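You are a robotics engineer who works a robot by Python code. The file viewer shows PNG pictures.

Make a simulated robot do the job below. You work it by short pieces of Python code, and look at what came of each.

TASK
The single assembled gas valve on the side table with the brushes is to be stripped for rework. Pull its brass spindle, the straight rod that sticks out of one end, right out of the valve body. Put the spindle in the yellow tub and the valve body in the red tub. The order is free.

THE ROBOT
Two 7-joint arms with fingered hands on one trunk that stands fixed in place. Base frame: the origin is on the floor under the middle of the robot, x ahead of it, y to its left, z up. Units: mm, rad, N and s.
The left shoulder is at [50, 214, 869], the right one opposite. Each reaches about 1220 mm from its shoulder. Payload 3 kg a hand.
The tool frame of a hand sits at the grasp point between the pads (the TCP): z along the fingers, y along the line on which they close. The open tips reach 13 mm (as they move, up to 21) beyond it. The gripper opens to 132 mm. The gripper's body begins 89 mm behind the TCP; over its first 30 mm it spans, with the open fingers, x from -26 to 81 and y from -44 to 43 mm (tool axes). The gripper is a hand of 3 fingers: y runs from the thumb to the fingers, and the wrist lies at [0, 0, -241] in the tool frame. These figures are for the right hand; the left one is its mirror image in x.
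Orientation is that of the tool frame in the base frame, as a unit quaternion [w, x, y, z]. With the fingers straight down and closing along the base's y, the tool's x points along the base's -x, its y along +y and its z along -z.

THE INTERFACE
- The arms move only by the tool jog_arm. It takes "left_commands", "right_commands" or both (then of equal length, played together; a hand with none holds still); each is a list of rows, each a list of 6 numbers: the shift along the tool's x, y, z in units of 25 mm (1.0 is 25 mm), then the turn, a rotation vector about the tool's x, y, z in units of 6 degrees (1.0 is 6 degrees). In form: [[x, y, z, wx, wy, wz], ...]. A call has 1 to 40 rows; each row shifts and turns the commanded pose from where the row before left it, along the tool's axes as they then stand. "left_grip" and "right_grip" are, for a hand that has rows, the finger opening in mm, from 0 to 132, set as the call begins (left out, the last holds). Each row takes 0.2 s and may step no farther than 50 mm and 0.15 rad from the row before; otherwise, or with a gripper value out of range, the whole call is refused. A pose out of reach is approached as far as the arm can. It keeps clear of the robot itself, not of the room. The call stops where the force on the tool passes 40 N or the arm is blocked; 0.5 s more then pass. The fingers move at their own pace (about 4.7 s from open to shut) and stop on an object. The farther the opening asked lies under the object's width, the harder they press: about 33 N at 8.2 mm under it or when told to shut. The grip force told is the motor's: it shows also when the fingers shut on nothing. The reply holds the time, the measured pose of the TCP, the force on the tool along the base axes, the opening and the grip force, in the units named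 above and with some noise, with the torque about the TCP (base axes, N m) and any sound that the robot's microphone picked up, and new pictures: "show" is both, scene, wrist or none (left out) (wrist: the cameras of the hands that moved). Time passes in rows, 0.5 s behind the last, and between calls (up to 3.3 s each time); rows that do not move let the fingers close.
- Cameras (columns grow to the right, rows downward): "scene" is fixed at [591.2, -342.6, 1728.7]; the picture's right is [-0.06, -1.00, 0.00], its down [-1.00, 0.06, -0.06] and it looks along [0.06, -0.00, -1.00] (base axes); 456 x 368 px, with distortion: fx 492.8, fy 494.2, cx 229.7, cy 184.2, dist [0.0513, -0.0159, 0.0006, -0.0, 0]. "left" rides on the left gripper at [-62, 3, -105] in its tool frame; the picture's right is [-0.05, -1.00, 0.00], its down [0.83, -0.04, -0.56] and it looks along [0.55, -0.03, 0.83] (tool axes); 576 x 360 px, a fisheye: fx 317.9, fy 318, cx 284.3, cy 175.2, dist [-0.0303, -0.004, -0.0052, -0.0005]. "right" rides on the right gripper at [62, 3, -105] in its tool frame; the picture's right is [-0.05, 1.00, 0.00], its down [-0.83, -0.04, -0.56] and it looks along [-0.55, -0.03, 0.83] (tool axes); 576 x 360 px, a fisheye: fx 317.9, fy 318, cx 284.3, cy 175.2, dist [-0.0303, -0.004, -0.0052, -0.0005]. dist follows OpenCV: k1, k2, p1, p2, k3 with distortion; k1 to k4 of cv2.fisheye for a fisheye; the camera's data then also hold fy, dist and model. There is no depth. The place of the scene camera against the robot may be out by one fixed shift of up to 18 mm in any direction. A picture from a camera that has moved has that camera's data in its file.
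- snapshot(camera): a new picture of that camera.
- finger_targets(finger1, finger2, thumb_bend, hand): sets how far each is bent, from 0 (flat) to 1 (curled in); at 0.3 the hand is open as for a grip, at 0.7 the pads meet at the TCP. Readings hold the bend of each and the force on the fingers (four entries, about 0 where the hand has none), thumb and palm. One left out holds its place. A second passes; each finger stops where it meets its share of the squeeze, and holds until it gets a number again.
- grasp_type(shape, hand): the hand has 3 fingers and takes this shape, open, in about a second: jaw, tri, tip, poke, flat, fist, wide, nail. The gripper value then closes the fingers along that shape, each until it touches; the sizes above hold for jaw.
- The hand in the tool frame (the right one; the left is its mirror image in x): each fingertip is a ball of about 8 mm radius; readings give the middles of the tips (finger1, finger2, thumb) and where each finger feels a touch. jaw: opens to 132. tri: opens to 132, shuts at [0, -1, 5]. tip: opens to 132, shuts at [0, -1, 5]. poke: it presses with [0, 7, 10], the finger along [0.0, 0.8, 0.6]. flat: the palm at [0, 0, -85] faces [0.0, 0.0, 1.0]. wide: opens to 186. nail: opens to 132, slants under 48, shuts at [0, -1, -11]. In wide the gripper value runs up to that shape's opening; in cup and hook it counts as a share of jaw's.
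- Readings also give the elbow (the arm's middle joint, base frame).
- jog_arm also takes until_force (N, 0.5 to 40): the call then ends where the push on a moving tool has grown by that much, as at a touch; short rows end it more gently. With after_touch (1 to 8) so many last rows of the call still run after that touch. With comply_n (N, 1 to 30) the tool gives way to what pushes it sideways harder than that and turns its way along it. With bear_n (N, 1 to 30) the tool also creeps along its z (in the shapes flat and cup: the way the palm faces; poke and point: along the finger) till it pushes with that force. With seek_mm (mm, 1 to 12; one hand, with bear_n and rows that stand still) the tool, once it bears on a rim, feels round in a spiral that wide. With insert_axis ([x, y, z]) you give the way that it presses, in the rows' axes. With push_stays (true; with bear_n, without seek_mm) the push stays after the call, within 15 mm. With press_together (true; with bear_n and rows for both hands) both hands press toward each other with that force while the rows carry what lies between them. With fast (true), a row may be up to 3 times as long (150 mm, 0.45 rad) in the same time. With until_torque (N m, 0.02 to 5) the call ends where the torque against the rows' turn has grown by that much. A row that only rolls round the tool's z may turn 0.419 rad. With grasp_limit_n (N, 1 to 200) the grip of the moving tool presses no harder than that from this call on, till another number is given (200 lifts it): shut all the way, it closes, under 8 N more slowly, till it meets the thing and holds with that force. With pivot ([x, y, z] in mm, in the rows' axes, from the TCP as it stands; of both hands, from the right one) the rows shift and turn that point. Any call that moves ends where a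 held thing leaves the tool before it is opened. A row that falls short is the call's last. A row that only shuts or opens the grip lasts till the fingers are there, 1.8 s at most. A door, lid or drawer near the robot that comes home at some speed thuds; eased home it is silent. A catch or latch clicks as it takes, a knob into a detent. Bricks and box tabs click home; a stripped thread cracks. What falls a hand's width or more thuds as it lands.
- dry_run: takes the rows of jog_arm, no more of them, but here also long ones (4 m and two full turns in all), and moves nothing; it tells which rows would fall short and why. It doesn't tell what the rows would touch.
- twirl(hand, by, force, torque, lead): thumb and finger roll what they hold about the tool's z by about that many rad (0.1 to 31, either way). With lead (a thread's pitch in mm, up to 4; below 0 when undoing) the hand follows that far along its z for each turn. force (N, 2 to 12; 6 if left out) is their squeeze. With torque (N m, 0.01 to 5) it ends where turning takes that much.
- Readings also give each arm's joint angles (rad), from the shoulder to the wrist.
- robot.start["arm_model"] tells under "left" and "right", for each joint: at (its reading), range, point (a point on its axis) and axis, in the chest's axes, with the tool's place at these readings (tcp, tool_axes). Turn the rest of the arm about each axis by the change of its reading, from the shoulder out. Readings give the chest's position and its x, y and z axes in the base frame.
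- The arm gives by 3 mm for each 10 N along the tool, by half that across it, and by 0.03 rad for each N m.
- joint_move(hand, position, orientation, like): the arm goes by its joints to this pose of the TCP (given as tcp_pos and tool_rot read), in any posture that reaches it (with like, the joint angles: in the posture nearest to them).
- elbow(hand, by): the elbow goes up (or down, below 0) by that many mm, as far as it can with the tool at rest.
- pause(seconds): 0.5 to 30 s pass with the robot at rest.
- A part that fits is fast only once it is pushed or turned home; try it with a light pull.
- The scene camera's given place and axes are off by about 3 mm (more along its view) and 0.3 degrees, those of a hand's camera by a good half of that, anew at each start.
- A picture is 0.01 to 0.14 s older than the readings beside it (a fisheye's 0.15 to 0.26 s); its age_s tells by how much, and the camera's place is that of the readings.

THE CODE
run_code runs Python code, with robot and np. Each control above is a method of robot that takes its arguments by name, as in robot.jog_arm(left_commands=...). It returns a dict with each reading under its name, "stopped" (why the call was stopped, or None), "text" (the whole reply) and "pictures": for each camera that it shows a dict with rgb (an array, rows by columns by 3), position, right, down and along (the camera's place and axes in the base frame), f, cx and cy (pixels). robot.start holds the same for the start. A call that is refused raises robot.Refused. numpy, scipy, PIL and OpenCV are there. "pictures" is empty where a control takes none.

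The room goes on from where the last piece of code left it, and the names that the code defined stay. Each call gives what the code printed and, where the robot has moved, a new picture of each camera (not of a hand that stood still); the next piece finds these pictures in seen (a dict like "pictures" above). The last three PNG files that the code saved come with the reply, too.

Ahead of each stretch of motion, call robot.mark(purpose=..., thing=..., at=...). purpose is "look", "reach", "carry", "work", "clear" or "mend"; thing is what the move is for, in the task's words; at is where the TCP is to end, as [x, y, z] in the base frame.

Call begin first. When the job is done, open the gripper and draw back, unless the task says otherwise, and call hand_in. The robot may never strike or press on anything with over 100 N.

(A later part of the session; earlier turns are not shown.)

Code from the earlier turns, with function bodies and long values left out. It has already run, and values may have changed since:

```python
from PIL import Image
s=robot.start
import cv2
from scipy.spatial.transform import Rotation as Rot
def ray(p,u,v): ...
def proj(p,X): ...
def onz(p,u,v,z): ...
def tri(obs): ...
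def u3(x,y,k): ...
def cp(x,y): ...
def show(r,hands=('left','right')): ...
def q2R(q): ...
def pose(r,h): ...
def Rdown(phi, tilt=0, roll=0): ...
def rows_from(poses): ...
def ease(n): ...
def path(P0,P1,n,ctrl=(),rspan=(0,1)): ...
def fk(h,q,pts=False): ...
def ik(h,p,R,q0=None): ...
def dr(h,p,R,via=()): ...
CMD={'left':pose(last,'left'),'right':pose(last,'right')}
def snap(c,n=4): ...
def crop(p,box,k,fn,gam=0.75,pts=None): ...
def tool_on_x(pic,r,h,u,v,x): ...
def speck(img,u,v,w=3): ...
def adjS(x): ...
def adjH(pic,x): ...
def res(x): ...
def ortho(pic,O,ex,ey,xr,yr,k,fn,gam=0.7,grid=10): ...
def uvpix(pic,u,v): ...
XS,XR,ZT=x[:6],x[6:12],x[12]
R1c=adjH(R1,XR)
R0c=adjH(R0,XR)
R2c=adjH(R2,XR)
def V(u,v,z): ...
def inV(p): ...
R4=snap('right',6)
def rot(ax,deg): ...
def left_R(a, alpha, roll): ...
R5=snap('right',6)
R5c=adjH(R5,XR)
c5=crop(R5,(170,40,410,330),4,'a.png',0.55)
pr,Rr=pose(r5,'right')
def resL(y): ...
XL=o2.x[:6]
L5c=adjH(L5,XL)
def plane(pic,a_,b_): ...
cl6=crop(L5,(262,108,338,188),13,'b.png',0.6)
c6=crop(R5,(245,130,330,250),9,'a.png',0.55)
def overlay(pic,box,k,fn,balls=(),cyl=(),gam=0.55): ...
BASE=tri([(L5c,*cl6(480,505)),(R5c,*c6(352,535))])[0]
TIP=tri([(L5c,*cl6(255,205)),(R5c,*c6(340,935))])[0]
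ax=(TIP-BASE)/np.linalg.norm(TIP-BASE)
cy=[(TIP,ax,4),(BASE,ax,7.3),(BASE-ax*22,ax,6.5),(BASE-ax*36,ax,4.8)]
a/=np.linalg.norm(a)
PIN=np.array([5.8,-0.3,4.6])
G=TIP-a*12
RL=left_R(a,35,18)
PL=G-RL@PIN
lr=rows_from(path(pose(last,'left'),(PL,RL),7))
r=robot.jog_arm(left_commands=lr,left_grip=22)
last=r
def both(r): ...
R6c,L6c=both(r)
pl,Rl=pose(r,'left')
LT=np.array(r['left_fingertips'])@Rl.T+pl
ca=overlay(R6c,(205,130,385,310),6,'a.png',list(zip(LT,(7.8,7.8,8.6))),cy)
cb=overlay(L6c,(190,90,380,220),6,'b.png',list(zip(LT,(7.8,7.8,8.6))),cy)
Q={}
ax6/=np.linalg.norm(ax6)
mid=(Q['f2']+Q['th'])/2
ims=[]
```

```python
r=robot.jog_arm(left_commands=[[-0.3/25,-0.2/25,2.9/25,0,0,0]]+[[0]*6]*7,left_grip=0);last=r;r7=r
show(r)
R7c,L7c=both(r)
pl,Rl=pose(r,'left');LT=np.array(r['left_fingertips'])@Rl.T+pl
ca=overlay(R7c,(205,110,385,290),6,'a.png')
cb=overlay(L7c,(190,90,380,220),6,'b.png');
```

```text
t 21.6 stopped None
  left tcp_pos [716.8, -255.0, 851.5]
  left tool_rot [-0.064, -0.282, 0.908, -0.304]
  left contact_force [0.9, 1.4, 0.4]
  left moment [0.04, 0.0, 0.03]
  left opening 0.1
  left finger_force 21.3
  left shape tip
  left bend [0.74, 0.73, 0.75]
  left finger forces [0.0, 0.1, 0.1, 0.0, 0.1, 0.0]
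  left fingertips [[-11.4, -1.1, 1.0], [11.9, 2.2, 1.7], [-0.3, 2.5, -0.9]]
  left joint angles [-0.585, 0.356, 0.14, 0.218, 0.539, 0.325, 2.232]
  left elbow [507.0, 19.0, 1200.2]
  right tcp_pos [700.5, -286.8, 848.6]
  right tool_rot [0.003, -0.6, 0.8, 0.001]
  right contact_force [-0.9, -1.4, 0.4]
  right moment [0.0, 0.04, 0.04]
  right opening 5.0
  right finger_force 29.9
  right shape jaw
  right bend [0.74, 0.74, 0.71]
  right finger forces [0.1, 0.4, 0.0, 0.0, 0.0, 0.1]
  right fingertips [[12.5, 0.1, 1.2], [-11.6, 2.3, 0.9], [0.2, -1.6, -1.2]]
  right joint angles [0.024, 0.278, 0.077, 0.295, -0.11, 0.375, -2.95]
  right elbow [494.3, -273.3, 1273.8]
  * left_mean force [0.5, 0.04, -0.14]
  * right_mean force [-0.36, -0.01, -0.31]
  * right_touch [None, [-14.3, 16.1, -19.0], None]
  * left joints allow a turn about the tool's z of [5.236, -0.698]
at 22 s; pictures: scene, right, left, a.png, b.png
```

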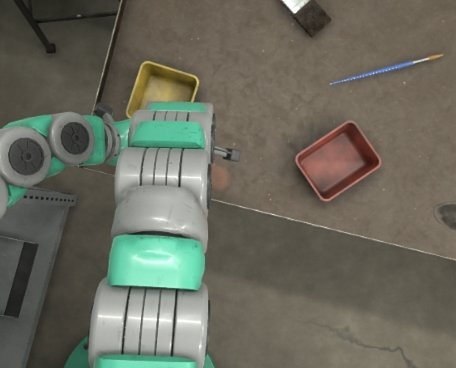

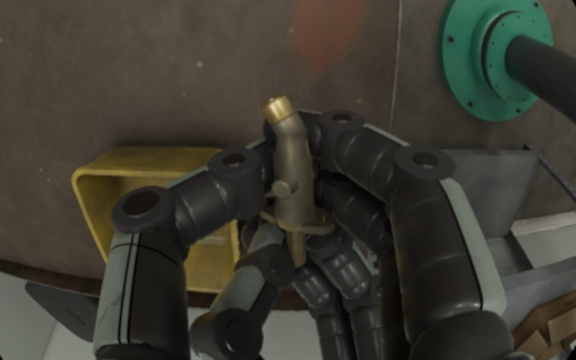

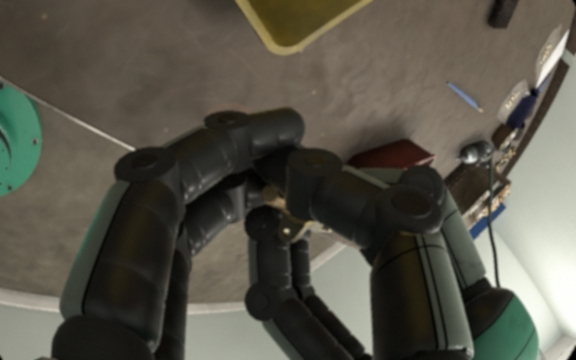

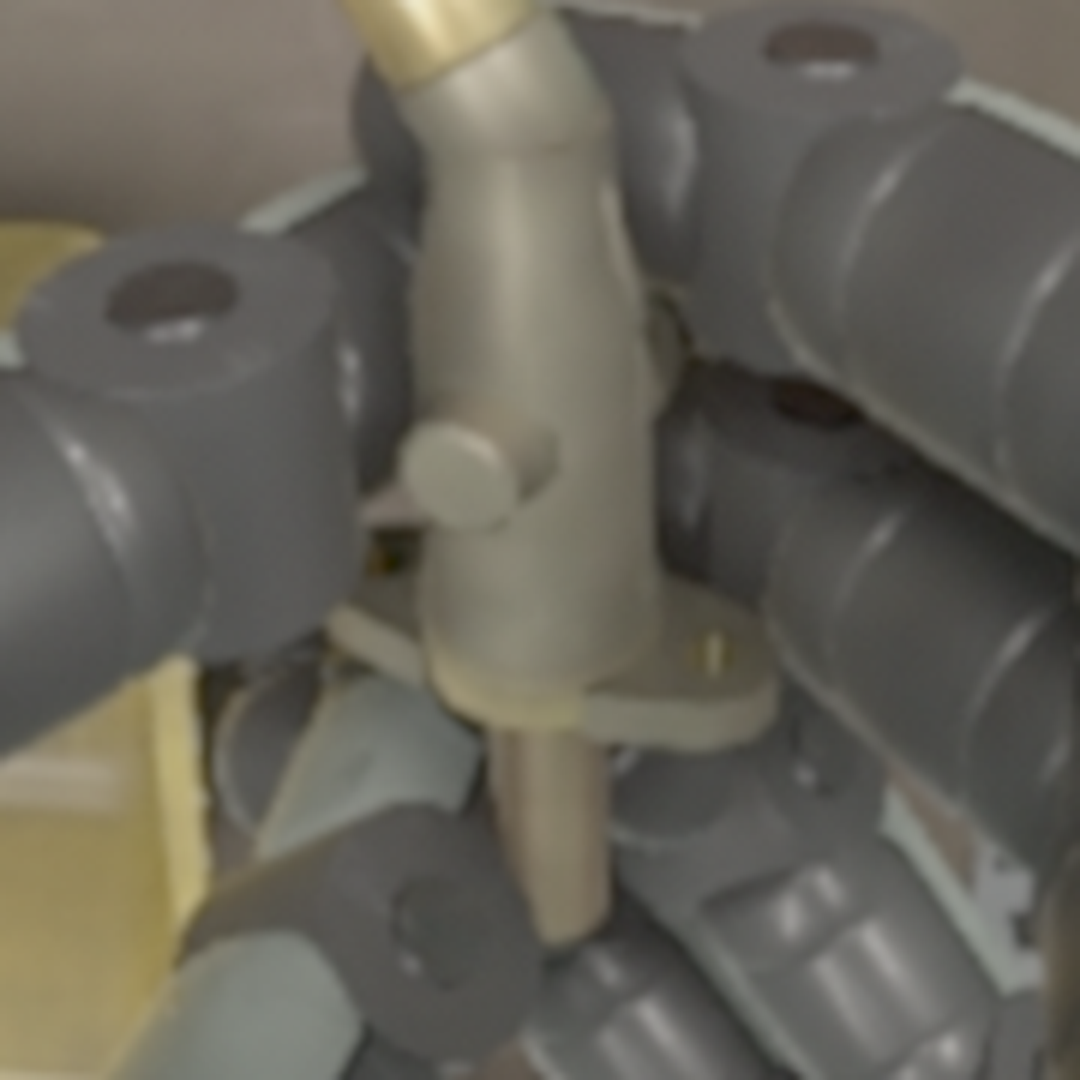

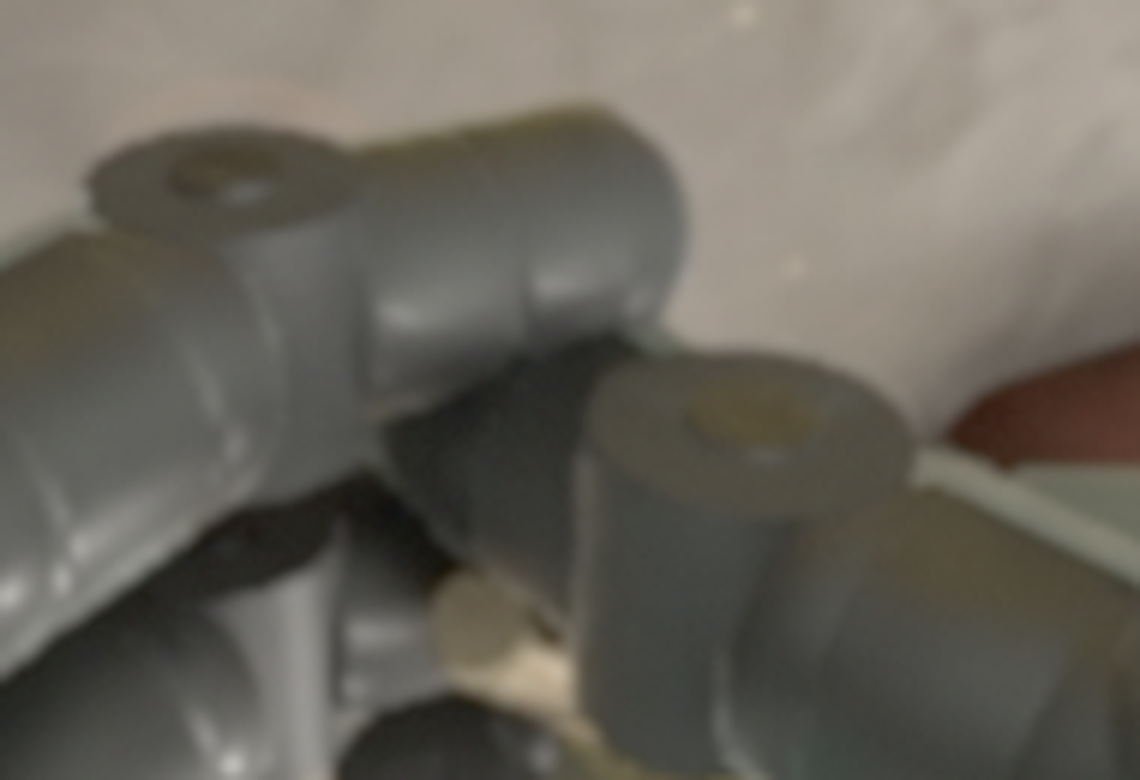

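```python
R7c,L7c=both(r7)
pr,Rr=pose(r7,'right');pl,Rl=pose(r7,'left')
ca=overlay(R7c,(235,85,365,285),6,'a.png',gam=0.45)
cb=overlay(L7c,(235,160,345,260),10,'b.png',gam=0.5);
print(r7['text'])
```

```text
t: 21.6
left_tcp_pos: [716.8, -255.0, 851.5]
left_tool_rot: [-0.064, -0.282, 0.908, -0.304]
left_contact_force: [0.9, 1.4, 0.4]
left_mean force: [0.5, 0.04, -0.14]
left_moment: [0.04, 0.0, 0.03]
left_opening: 0.1
left_finger_force: 21.3
left_shape: tip
left_bend: [0.74, 0.73, 0.75]
left_finger forces: [0.0, 0.1, 0.1, 0.0, 0.1, 0.0]
left_fingertips: [[-11.4, -1.1, 1.0], [11.9, 2.2, 1.7], [-0.3, 2.5, -0.9]]
left_joint angles: [-0.585, 0.356, 0.14, 0.218, 0.539, 0.325, 2.232]
left_elbow: [507.0, 19.0, 1200.2]
right_tcp_pos: [700.5, -286.8, 848.6]
right_tool_rot: [0.003, -0.6, 0.8, 0.001]
right_contact_force: [-0.9, -1.4, 0.4]
right_mean force: [-0.36, -0.01, -0.31]
right_moment: [0.0, 0.04, 0.04]
right_opening: 5.0
right_finger_force: 29.9
right_shape: jaw
right_bend: [0.74, 0.74, 0.71]
right_finger forces: [0.1, 0.4, 0.0, 0.0, 0.0, 0.1]
right_fingertips: [[12.5, 0.1, 1.2], [-11.6, 2.3, 0.9], [0.2, -1.6, -1.2]]
right_touch: [-, [-14.3, 16.1, -19.0], -]
right_joint angles: [0.024, 0.278, 0.077, 0.295, -0.11, 0.375, -2.95]
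right_elbow: [494.3, -273.3, 1273.8]
left joints allow a turn about the tool's z of: [5.236, -0.698]
chest position: [0.1, 0.2, 953.6]
chest axes: [[1.0, 0.0, 0.0], [0.0, 1.0, 0.0], [0.0, 0.0, 1.0]]
at 22 s; pictures: a.png, b.png
```

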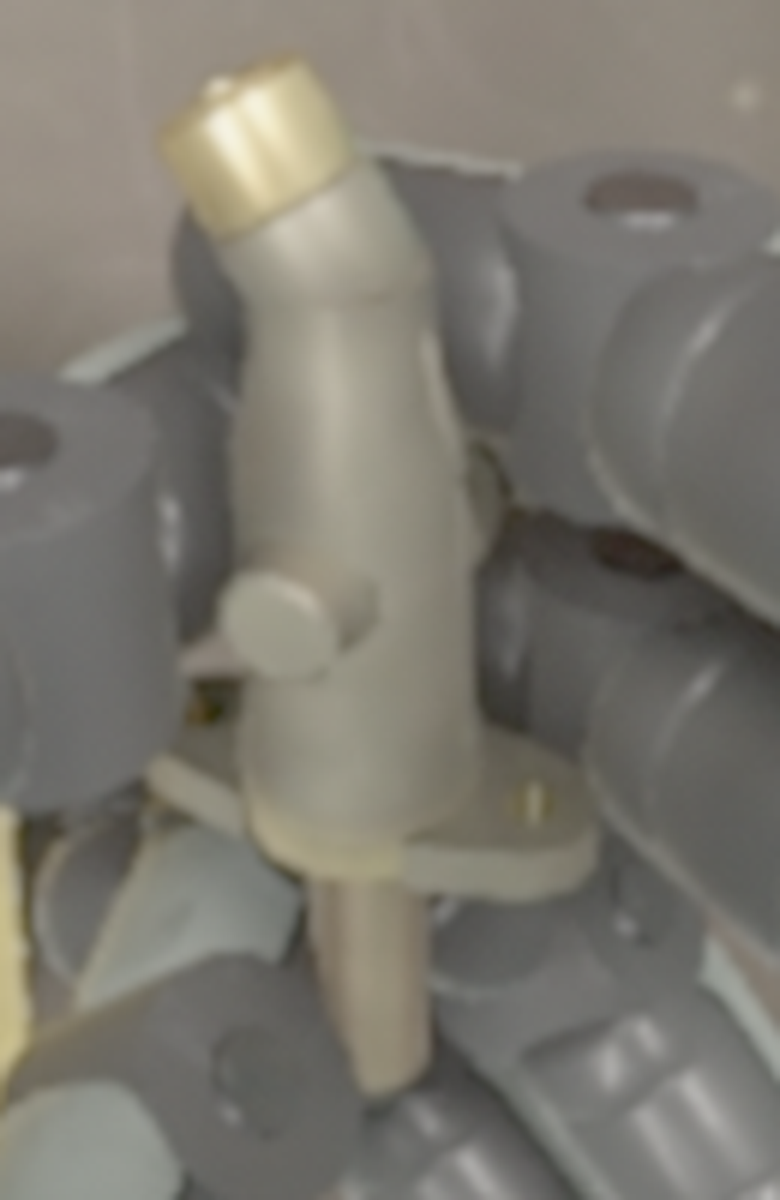

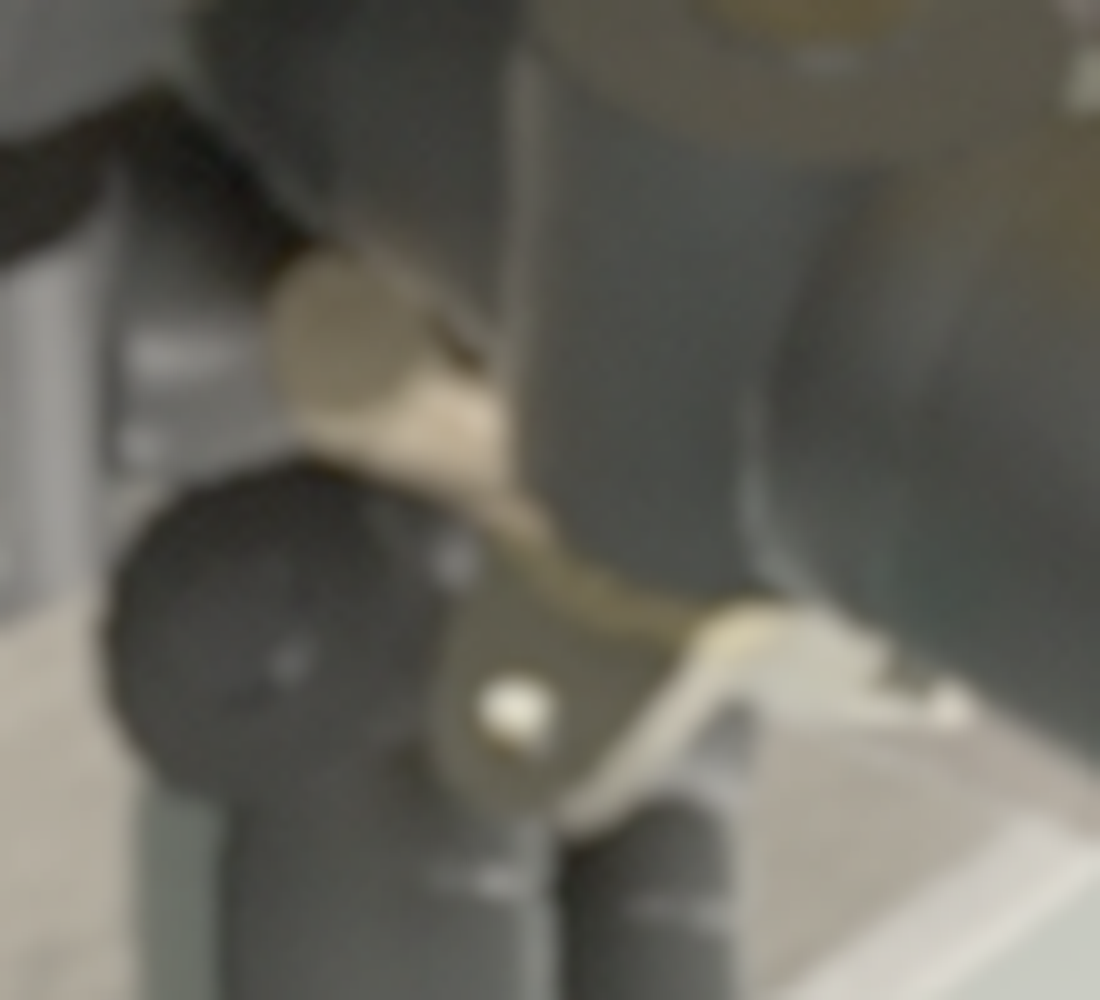

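```python
for nm,a_,b_ in [('tip',cb(368,335),ca(376,1055)),('hole',cb(517,712),ca(530,845)),('base',cb(655,510),ca(363,810))]:
    X,e=tri([(L7c,*a_),(R7c,*b_)]);Q[nm]=X;print(nm,'right',Rr.T@(X-pr),'left',Rl.T@(X-pl),e)
for nm,l_,r_,dia in [('body front',(240,750),(480,750),13.6),('body mid',(232,460),(470,460),12.8),('neck',(243,300),(437,280),9.3),('noz',(190,185),(328,105),7.5)]:
    o_,d1=ray(R7c,*ca(*l_));_,d2=ray(R7c,*ca(*r_));an=np.arccos(d1@d2);d=(d1+d2)/np.linalg.norm(d1+d2);print(nm,Rr.T@(o_+d*dia/2/np.sin(an/2)-pr))
for nm,u,v,xx in [('f1 dip',342,117.5,21.5),('f1 pip',425,161,22.5),('t dip',233,159.5,10),('t pip',138,204,11.5)]: print(nm,tool_on_x(R7c,r7,'right',u,v,xx))
# right finger2 seen from the left camera
for nm,q,xx in [('dip',cb(270,640),-21.5),('pip',(258,300),-22.5)]: print(nm,tool_on_x(L7c,r7,'right',*q,xx))
crop(L7c,(100,80,480,360),3,'b.png',0.45);crop(R7c,(100,80,480,360),3,'a.png',0.45);
```

```text
tip right [-44.554   2.899 -15.464] left [  3.704   4.736 -17.598] [0.8, 0.8]
hole right [-20.451  12.958 -19.897] left [28.228 -1.773 -9.99 ] [0.9, 0.9]
base right [-19.742   3.147 -16.612] left [21.214 -7.41  -4.836] [1.3, 1.3]
body front [ -8.99    1.752 -23.164]
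body mid [  7.35   1.95 -18.44]
neck [ 20.433   1.717 -24.365]
noz [ 27.374  -1.762 -22.548]
f1 dip [ 21.5    17.619 -17.086]
f1 pip [ 22.5    33.443 -45.875]
t dip [ 10.   -17.13 -19.94]
t pip [ 11.5   -41.148 -43.544]
dip [-21.5    21.03  -10.943]
pip [-22.5    39.745 -37.366]
at 22 s; pictures: b.png, a.png
```

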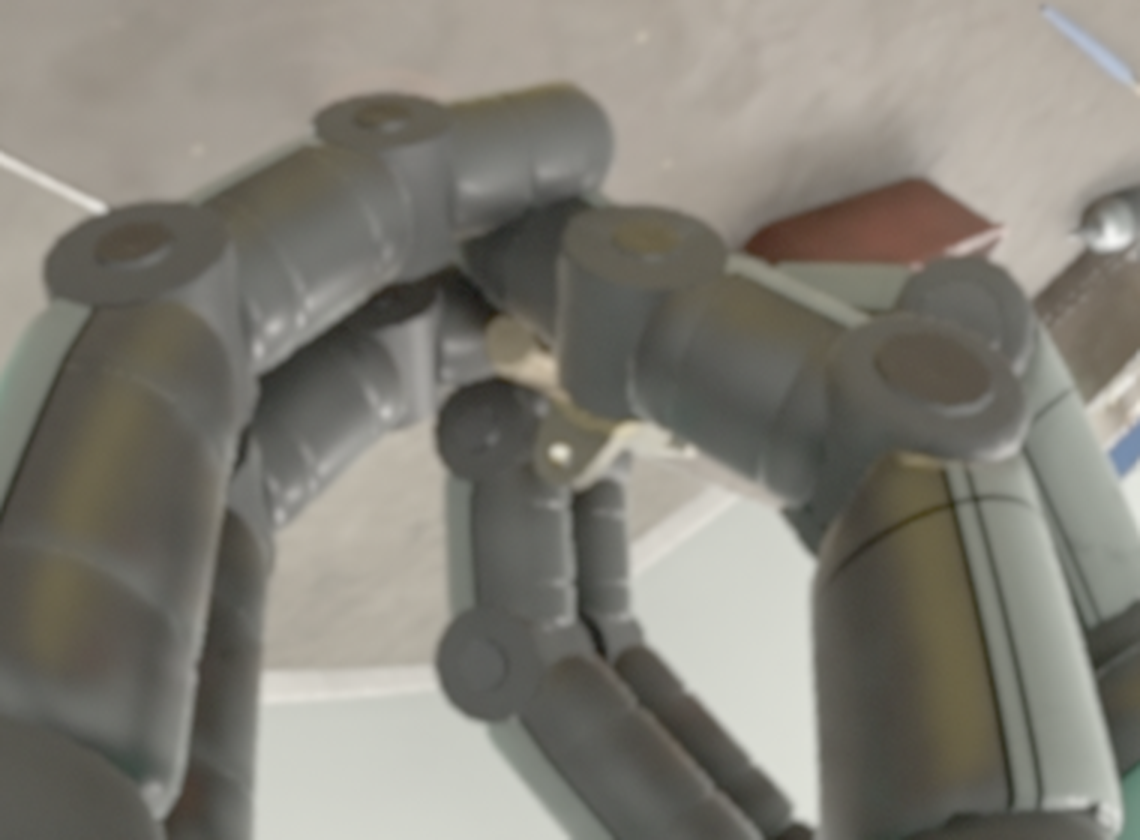

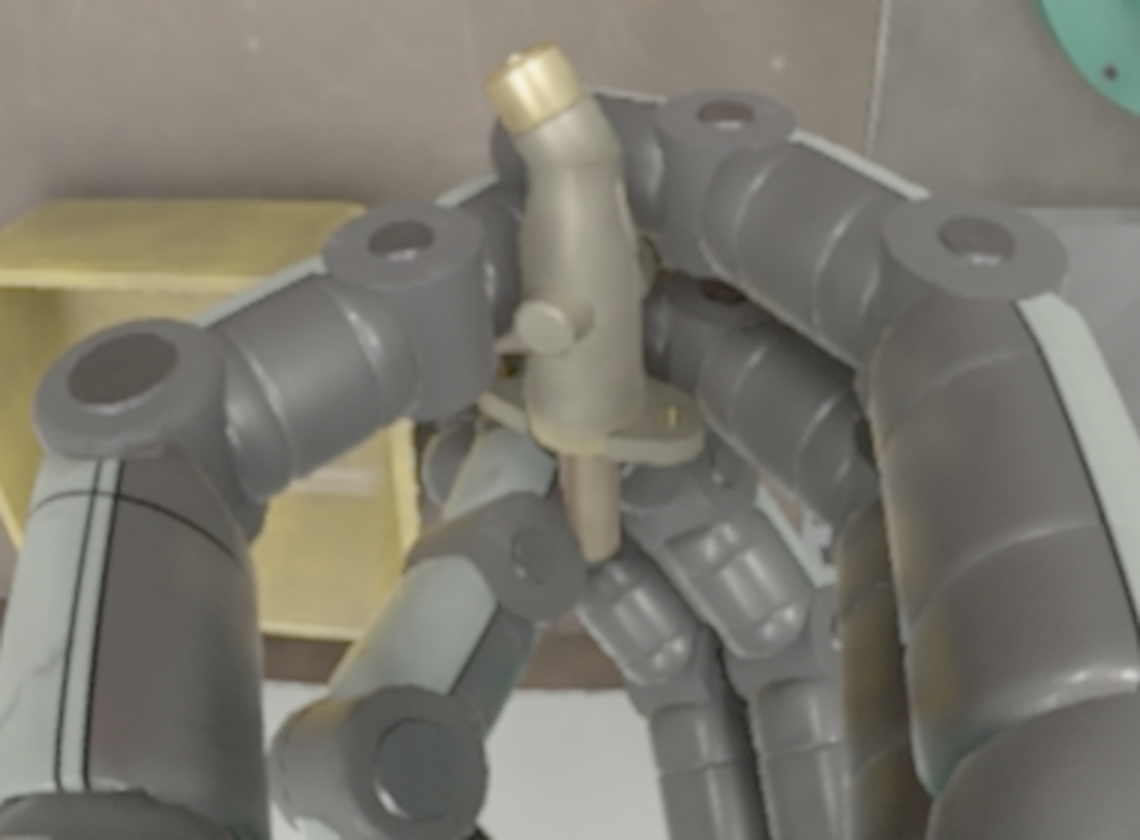

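```python
YAW=37.
TIP=Q['tip'];a=Rr@np.array([-1,0.01,0.04]);a/=np.linalg.norm(a)
G=TIP-a*10.5
PINv=np.array([4.6,0,4.0])   # pinch point as the two cameras see it
RL=left_R(a,35,16);PL=G-RL@PINv
print(Rl.T@(PL-pl),np.degrees(Rot.from_matrix(Rl.T@RL).as_rotvec()))
P1=(pl+Rl@[-2,0,0],Rl)
lp=path((pl,Rl),P1,8)+path(P1,(PL,RL),6,ctrl=[P1[0]+Rl@[0,0,-10]])[1:]
lr=rows_from(lp);d=robot.dry_run(left_commands=lr)['text'];print(d);assert d.startswith('every')
robot.mark(purpose='mend',thing='brass spindle',at=[float(v) for v in PL])
r=robot.jog_arm(left_commands=lr,left_grip=18);last=r;r8=r
show(r);print(PL)
R8c,L8c=both(r)
pl,Rl=pose(r,'left');LT=np.array(r['left_fingertips'])@Rl.T+pl
ca=overlay(R8c,(205,85,385,325),5,'a.png',list(zip(LT,(7.8,7.8,8.6))),[(TIP,a,3.7)],gam=.45)
cb=overlay(L8c,(190,90,380,220),6,'b.png',list(zip(LT,(7.8,7.8,8.6))),[(TIP,a,3.7)],gam=.5);
```

```text
[  6.212  -0.459 -15.941] [3.115 1.985 1.933]
every row is in reach
left fingertips at the last pose, as now bent (base frame): [[722.0, -244.0, 863.0], [700.0, -253.0, 867.0], [709.0, -246.0, 866.0]]
t 25.3 stopped None
  left tcp_pos [710.1, -248.0, 866.4]
  left tool_rot [-0.069, -0.266, 0.902, -0.333]
  left contact_force [-0.5, 0.1, -1.1]
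  left moment [-0.01, -0.01, -0.03]
  left opening 17.7
  left finger_force 0.0
  left shape tip
  left bend [0.65, 0.65, 0.65]
  left finger forces [0.1, 0.0, 0.1, 0.1, 0.1, 0.0]
  left fingertips [[-11.9, 17.5, 5.1], [12.1, 16.5, 5.3], [-0.5, -18.0, 3.8]]
  left joint angles [-0.599, 0.342, 0.175, 0.236, 0.576, 0.321, 2.124]
  left elbow [500.5, 35.9, 1209.2]
  right tcp_pos [700.7, -286.6, 848.5]
  right tool_rot [0.003, -0.6, 0.8, 0.001]
  right contact_force [-0.4, 0.3, -0.3]
  right moment [0.0, 0.0, 0.04]
  right opening 0.2
  right finger_force 33.3
  right shape jaw
  right bend [0.74, 0.74, 0.73]
  right finger forces [0.1, 0.5, 0.0, 0.1, 0.0, 0.1]
  right fingertips [[11.8, -1.6, 0.6], [-11.9, -0.3, 2.1], [-0.1, -1.1, -0.3]]
  right joint angles [0.024, 0.278, 0.077, 0.295, -0.11, 0.375, -2.948]
  right elbow [494.3, -273.3, 1273.8]
  * right_touch [None, [-15.0, 15.4, -19.2], None]
  * left joints allow a turn about the tool's z of [5.061, -0.873]
[ 711.    -248.868  866.388]
at 25 s; pictures: scene, right, left, a.png, b.png
```

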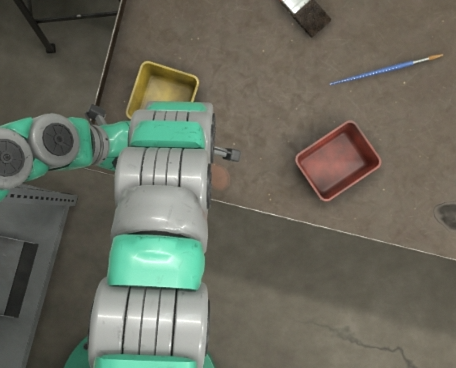

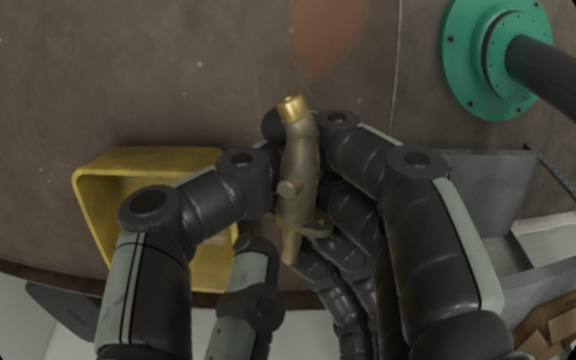

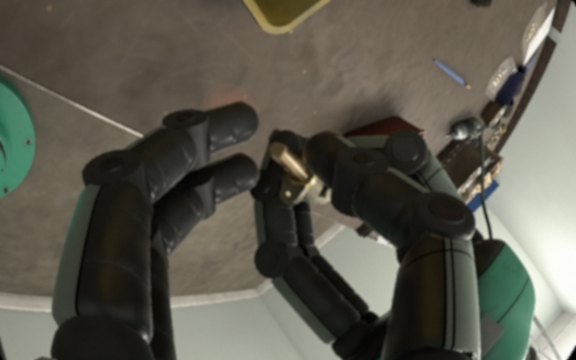

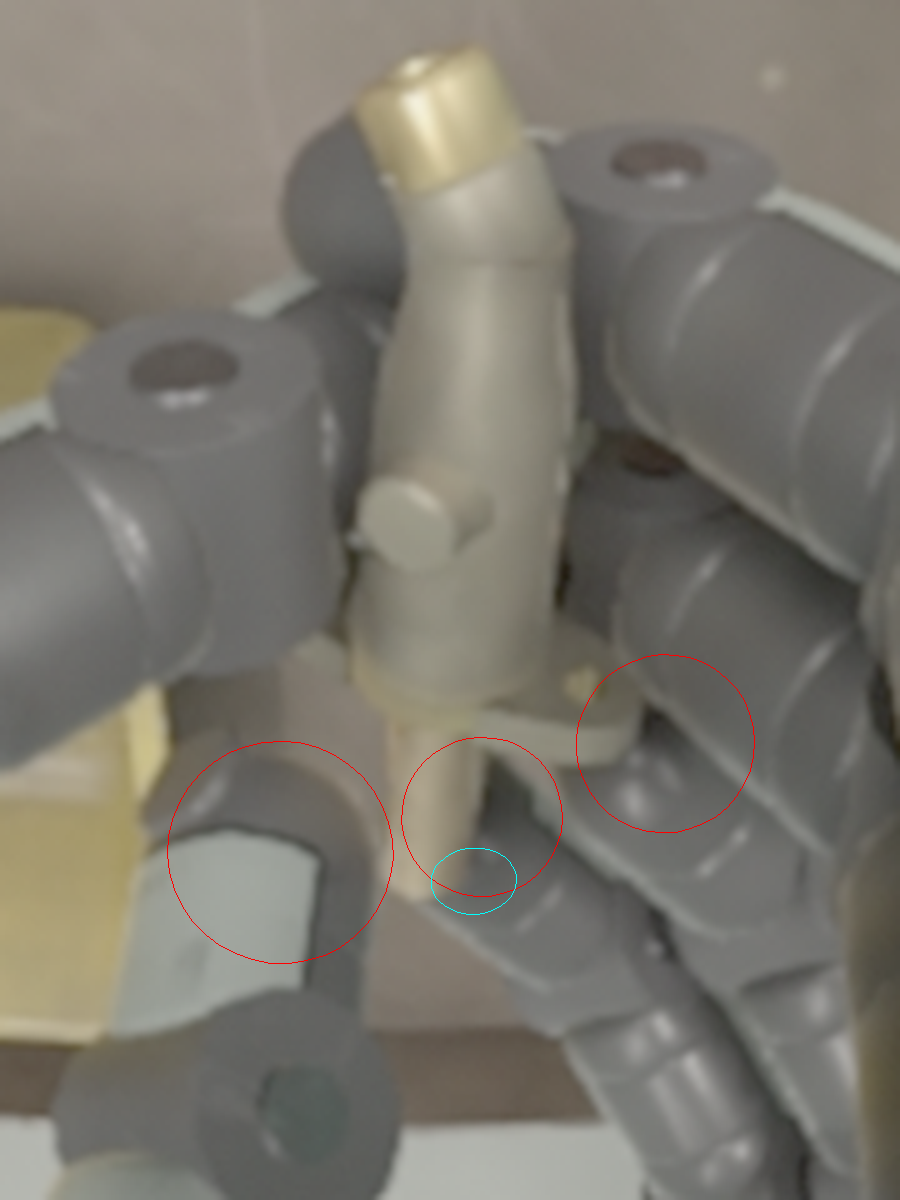

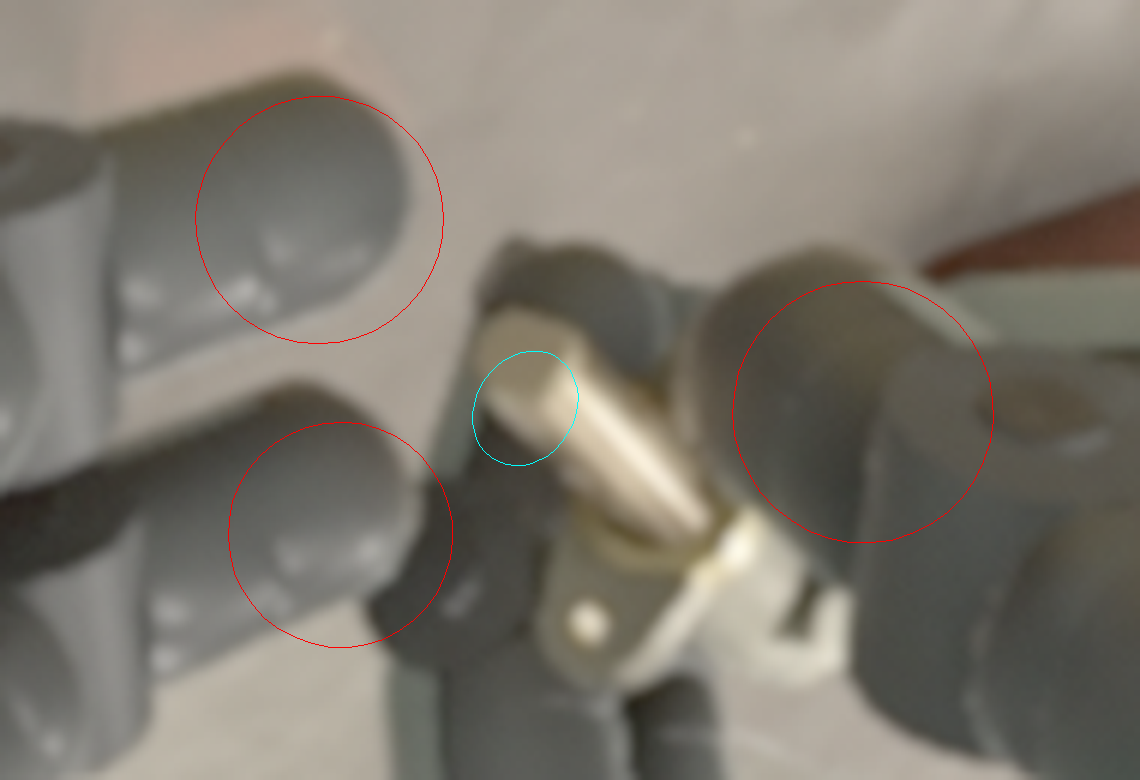

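```python
for nm,pic in [('R0',R0c),('R1',R1c),('R2',R2c),('R5',R5c),('R6',R6c),('R7',R7c),('R8',R8c),('L5',L5c),('L6',L6c),('L7',L7c),('L8',L8c)]:
    p_,R_=pic['tp'];print(nm,R_.T@(pic['position']-p_),R_.T@pic['along'],R_.T@pic['right'])
pr,Rr=pose(r8,'right')
for nm,a_,b_ in [('f1',cb(285,200),None),('f2',cb(305,500),ca(650,765)),('th',cb(826,380),ca(265,872)),('tip',cb(530,357),ca(427,868)),('base',cb(675,490),ca(455,668)),('hole',cb(588,622),ca(578,722))]:
    if b_ is None: continue
    X,e=tri([(L8c,*a_),(R8c,*b_)]);Q[nm]=X;print(nm,'L',Rl.T@(X-pl),'R',Rr.T@(X-pr),e)
ax8=Q['tip']-Q['base'];print(np.linalg.norm(ax8));ax8/=np.linalg.norm(ax8);print(Rr.T@ax8,Rl.T@ax8,Rl.T@a)
mid=(Q['f2']+Q['th'])/2;print('want shift (left tool)',Rl.T@(Q['tip']-ax8*10.5-mid),'from tip',(Q['tip']-mid)@ax8)
```

```text
R0 [  61.422    1.41  -106.72 ] [-0.556 -0.024  0.831] [-0.051  0.999 -0.006]
R1 [  62.645    1.661 -107.93 ] [-0.556 -0.024  0.831] [-0.052  0.999 -0.006]
R2 [  62.683    1.032 -107.128] [-0.556 -0.023  0.831] [-0.051  0.999 -0.006]
R5 [  59.35     1.147 -106.825] [-0.555 -0.022  0.832] [-0.051  0.999 -0.007]
R6 [  60.424    1.038 -106.333] [-0.553 -0.02   0.833] [-0.048  0.999 -0.008]
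R7 [  60.385    1.115 -106.333] [-0.553 -0.022  0.833] [-0.05   0.999 -0.008]
R8 [  60.413    1.211 -106.334] [-0.552 -0.022  0.833] [-0.051  0.999 -0.008]
L5 [ -60.444    2.111 -103.896] [ 0.555 -0.029  0.831] [-0.051 -0.999 -0.001]
L6 [ -60.605    2.934 -102.054] [ 0.554 -0.03   0.832] [-0.05  -0.999 -0.002]
L7 [ -60.925    4.348 -104.147] [ 0.555 -0.03   0.831] [-0.052 -0.999 -0.001]
L8 [ -62.951    4.211 -102.679] [ 0.557 -0.026  0.83 ] [-0.05  -0.999  0.002]
f2 L [ 8.451 18.631  4.129] R [-40.378  19.412  -6.564] [0.1, 0.1]
th L [ -4.045 -15.775   2.727] R [-33.527 -12.468 -23.256] [1.0, 1.0]
tip L [-5.898  3.387  0.523] R [-44.888  -0.139 -13.539] [0.8, 0.8]
base L [12.534 -7.251 13.729] R [-20.015   2.349 -15.102] [0.2, 0.2]
hole L [18.829 -1.638  6.691] R [-22.729  12.152 -19.248] [0.9, 0.9]
25.046133323995175
[-0.993 -0.099  0.062] [-0.736  0.425 -0.527] [-0.657  0.49  -0.573]
want shift (left tool) [-0.374 -2.501  2.631] from tip 8.32544778378853
at 25 s; pictures: none, as the robot has not moved
```

```python
r=robot.jog_arm(left_commands=[[0.4/25,-1.5/25,2.6/25,0,0,0]])
print(Rl.T@(np.array(r['left_tcp_pos'])-pl))
r=robot.finger_targets(finger2=0.70,thumb_bend=0.70,hand='left');last=r;r9=r
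show(r)
def fix(pic,h):
    p_,R_=pic['tp'];ref=R1c if h=='right' else L5c;Rf=ref['tp'][1]
    q=dict(pic);q['position']=p_+R_@(np.array([62,1.5,-107.3]) if h=='right' else np.array([-60.4,2.1,-103.9]))
    for k in('right','down','along'):q[k]=R_@Rf.T@ref[k]
    return q
def look(r):
    global ca,cb
    A,B=both(r);A,B=fix(A,'right'),fix(B,'left')
    ca=overlay(A,(195,55,385,315),5,'a.png',gam=.45);cb=overlay(B,(190,90,380,230),6,'b.png',gam=.5)
    return A,B
R9c,L9c=look(r)
```

```text
[-0.468 -2.087  1.998]
t 27.2 stopped None
  left tcp_pos [711.6, -250.3, 865.9]
  left tool_rot [-0.066, -0.264, 0.902, -0.334]
  left contact_force [-0.3, 0.9, -0.9]
  left moment [0.0, 0.01, -0.01]
  left opening 13.0
  left finger_force 1.9
  left shape fingers
  left bend [0.65, 0.7, 0.7]
  left finger forces [0.1, 2.5, 0.0, 0.1, 2.5, 0.0]
  left fingertips [[-11.9, 17.5, 5.1], [12.6, 7.6, 6.5], [-0.2, -8.6, 4.4]]
  left joint angles [-0.602, 0.342, 0.175, 0.236, 0.579, 0.318, 2.121]
  left elbow [500.5, 31.3, 1208.4]
  right tcp_pos [700.7, -286.6, 848.5]
  right tool_rot [0.003, -0.6, 0.8, 0.001]
  right contact_force [0.7, -0.1, 0.3]
  right moment [-0.01, 0.0, 0.01]
  right opening 0.1
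  right finger_force 15.3
  right shape jaw
  right bend [0.74, 0.73, 0.74]
  right finger forces [0.0, 0.4, 0.0, 0.0, 0.1, 0.0]
  right fingertips [[11.4, -0.2, 2.3], [-11.9, 0.9, 3.3], [0.1, -3.7, 1.8]]
  right joint angles [0.024, 0.278, 0.077, 0.295, -0.11, 0.375, -2.948]
  right elbow [494.3, -273.3, 1273.8]
  * left_mean force [0.39, -0.3, 0.19]
  * left_touch [None, [8.7, 2.9, 6.2], [2.5, -2.0, 5.9]]
  * right_mean force [-0.22, 0.15, -0.68]
  * right_touch [None, [-15.5, 15.2, -19.1], None]
at 27 s; pictures: scene, left, a.png, b.png
```

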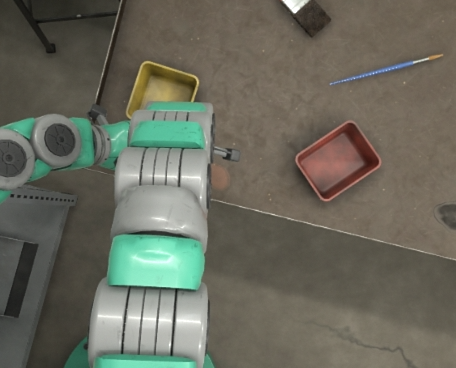

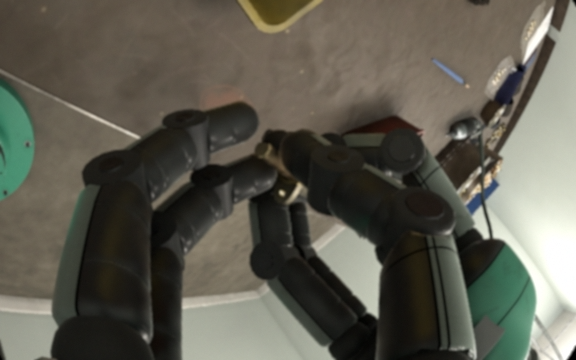

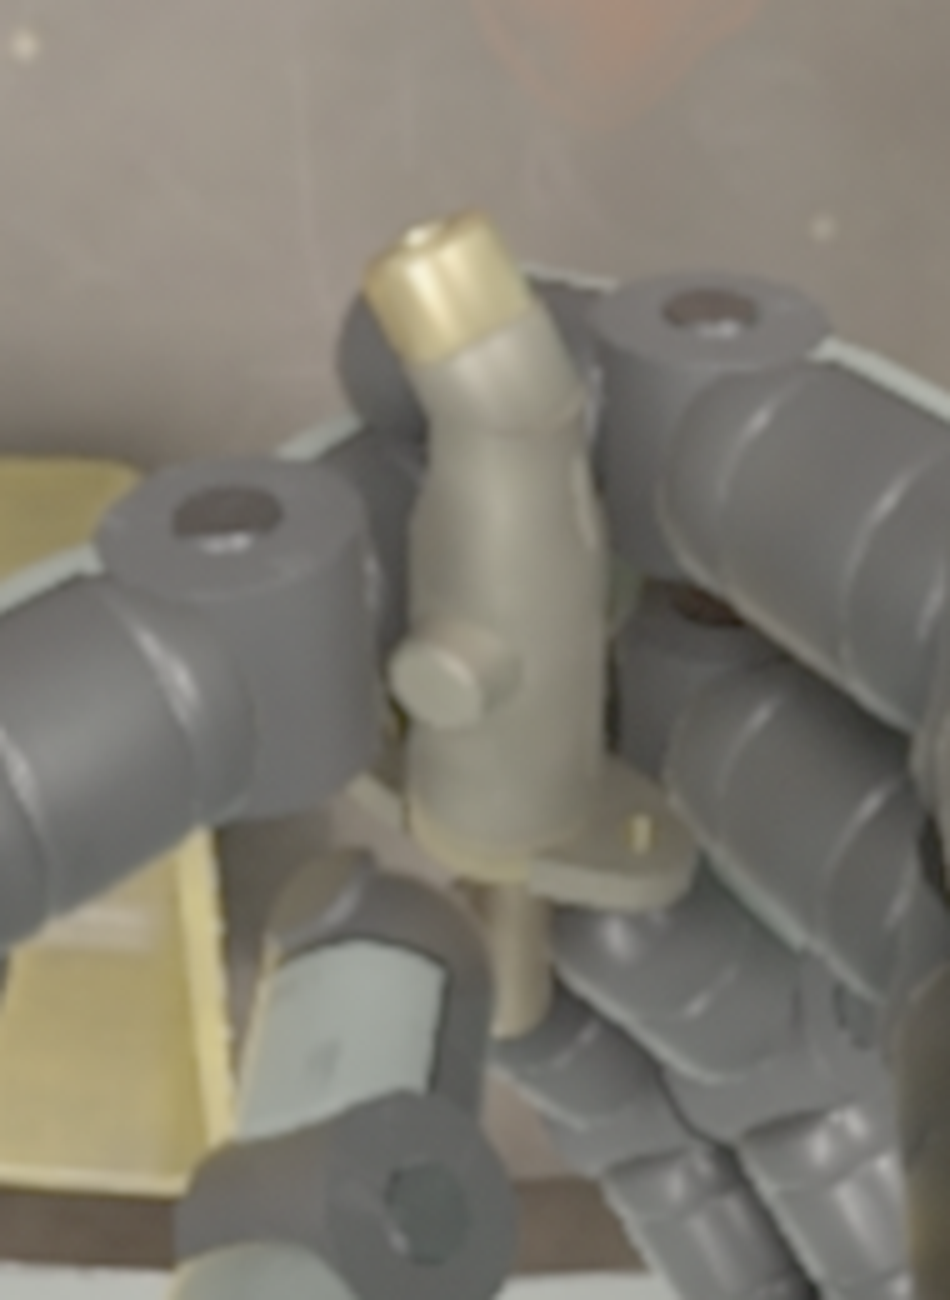

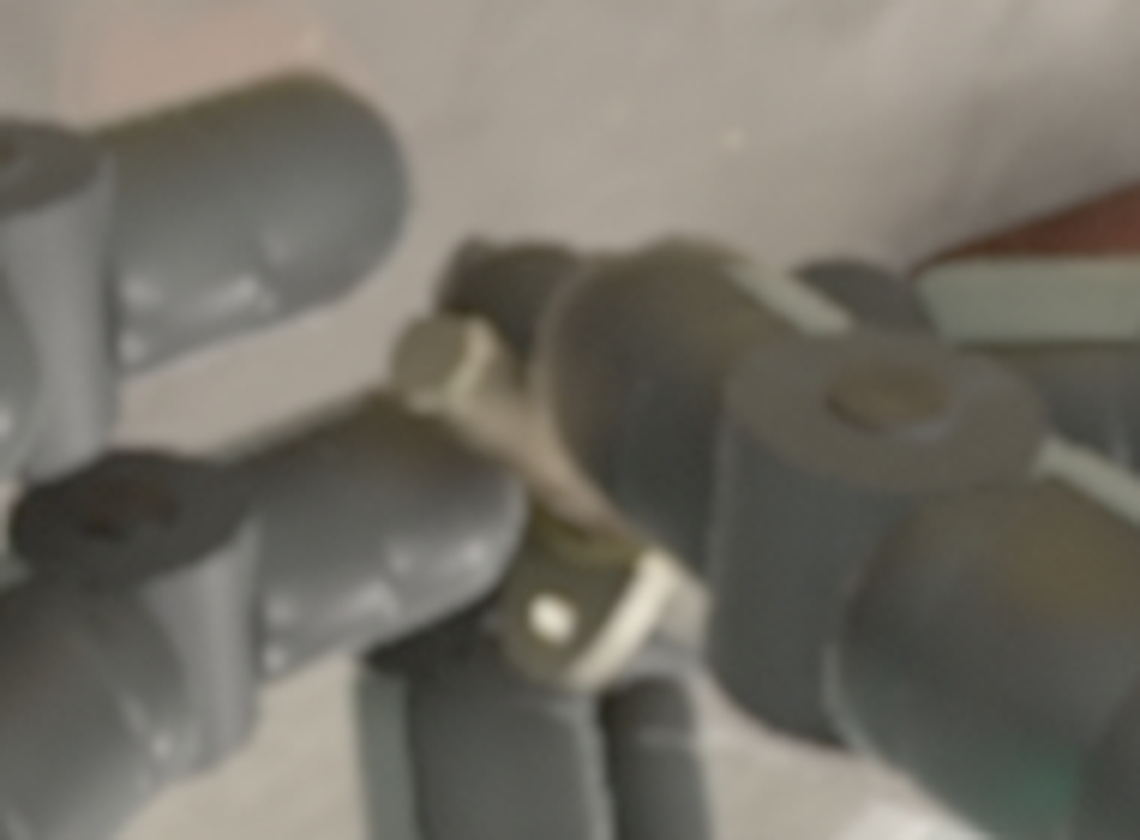

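```python
def brief(r):
    print('t',r['t'],'stopped',r['stopped'])
    for h in ('left','right'):
        print(h,{k:r.get(h+'_'+k) for k in ['tcp_pos','contact_force','mean force','moment','opening','finger_force','bend','finger forces','fingertips','touch']})
    for k in r:
        if k not in s and not any(w in k for w in('touch','mean force','joints allow')): print(' *',k,r[k])
r=robot.finger_targets(finger2=0.72,thumb_bend=0.72,hand='left');last=r;r10=r
brief(r);R10c,L10c=look(r)
```

```text
t 28.4 stopped None
left {'tcp_pos': [711.6, -250.2, 865.8], 'contact_force': [-0.3, 0.9, 0.6], 'mean force': [-0.62, -0.33, -0.01], 'moment': [0.0, -0.01, -0.02], 'opening': 7.0, 'finger_force': 15.3, 'bend': [0.64, 0.71, 0.7], 'finger forces': [0.3, 17.6, 0.0, 0.0, 12.2, 0.0], 'fingertips': [[-11.9, 17.5, 5.1], [11.8, 7.8, 3.9], [-0.2, -1.8, 2.0]], 'touch': [[-5.7, 12.4, 8.1], [7.3, 5.8, 11.0], [2.4, 1.4, 8.5]]}
right {'tcp_pos': [700.7, -286.6, 848.6], 'contact_force': [1.0, 0.4, 0.8], 'mean force': [0.63, 0.35, -0.2], 'moment': [-0.02, 0.04, 0.0], 'opening': 0.1, 'finger_force': 14.6, 'bend': [0.74, 0.73, 0.73], 'finger forces': [0.0, 0.1, 0.0, 0.0, 0.0, 0.1], 'fingertips': [[13.0, -0.4, 3.2], [-12.0, 1.0, 4.9], [-0.5, -2.3, 1.0]], 'touch': None}
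at 28 s; pictures: scene, left, a.png, b.png
```

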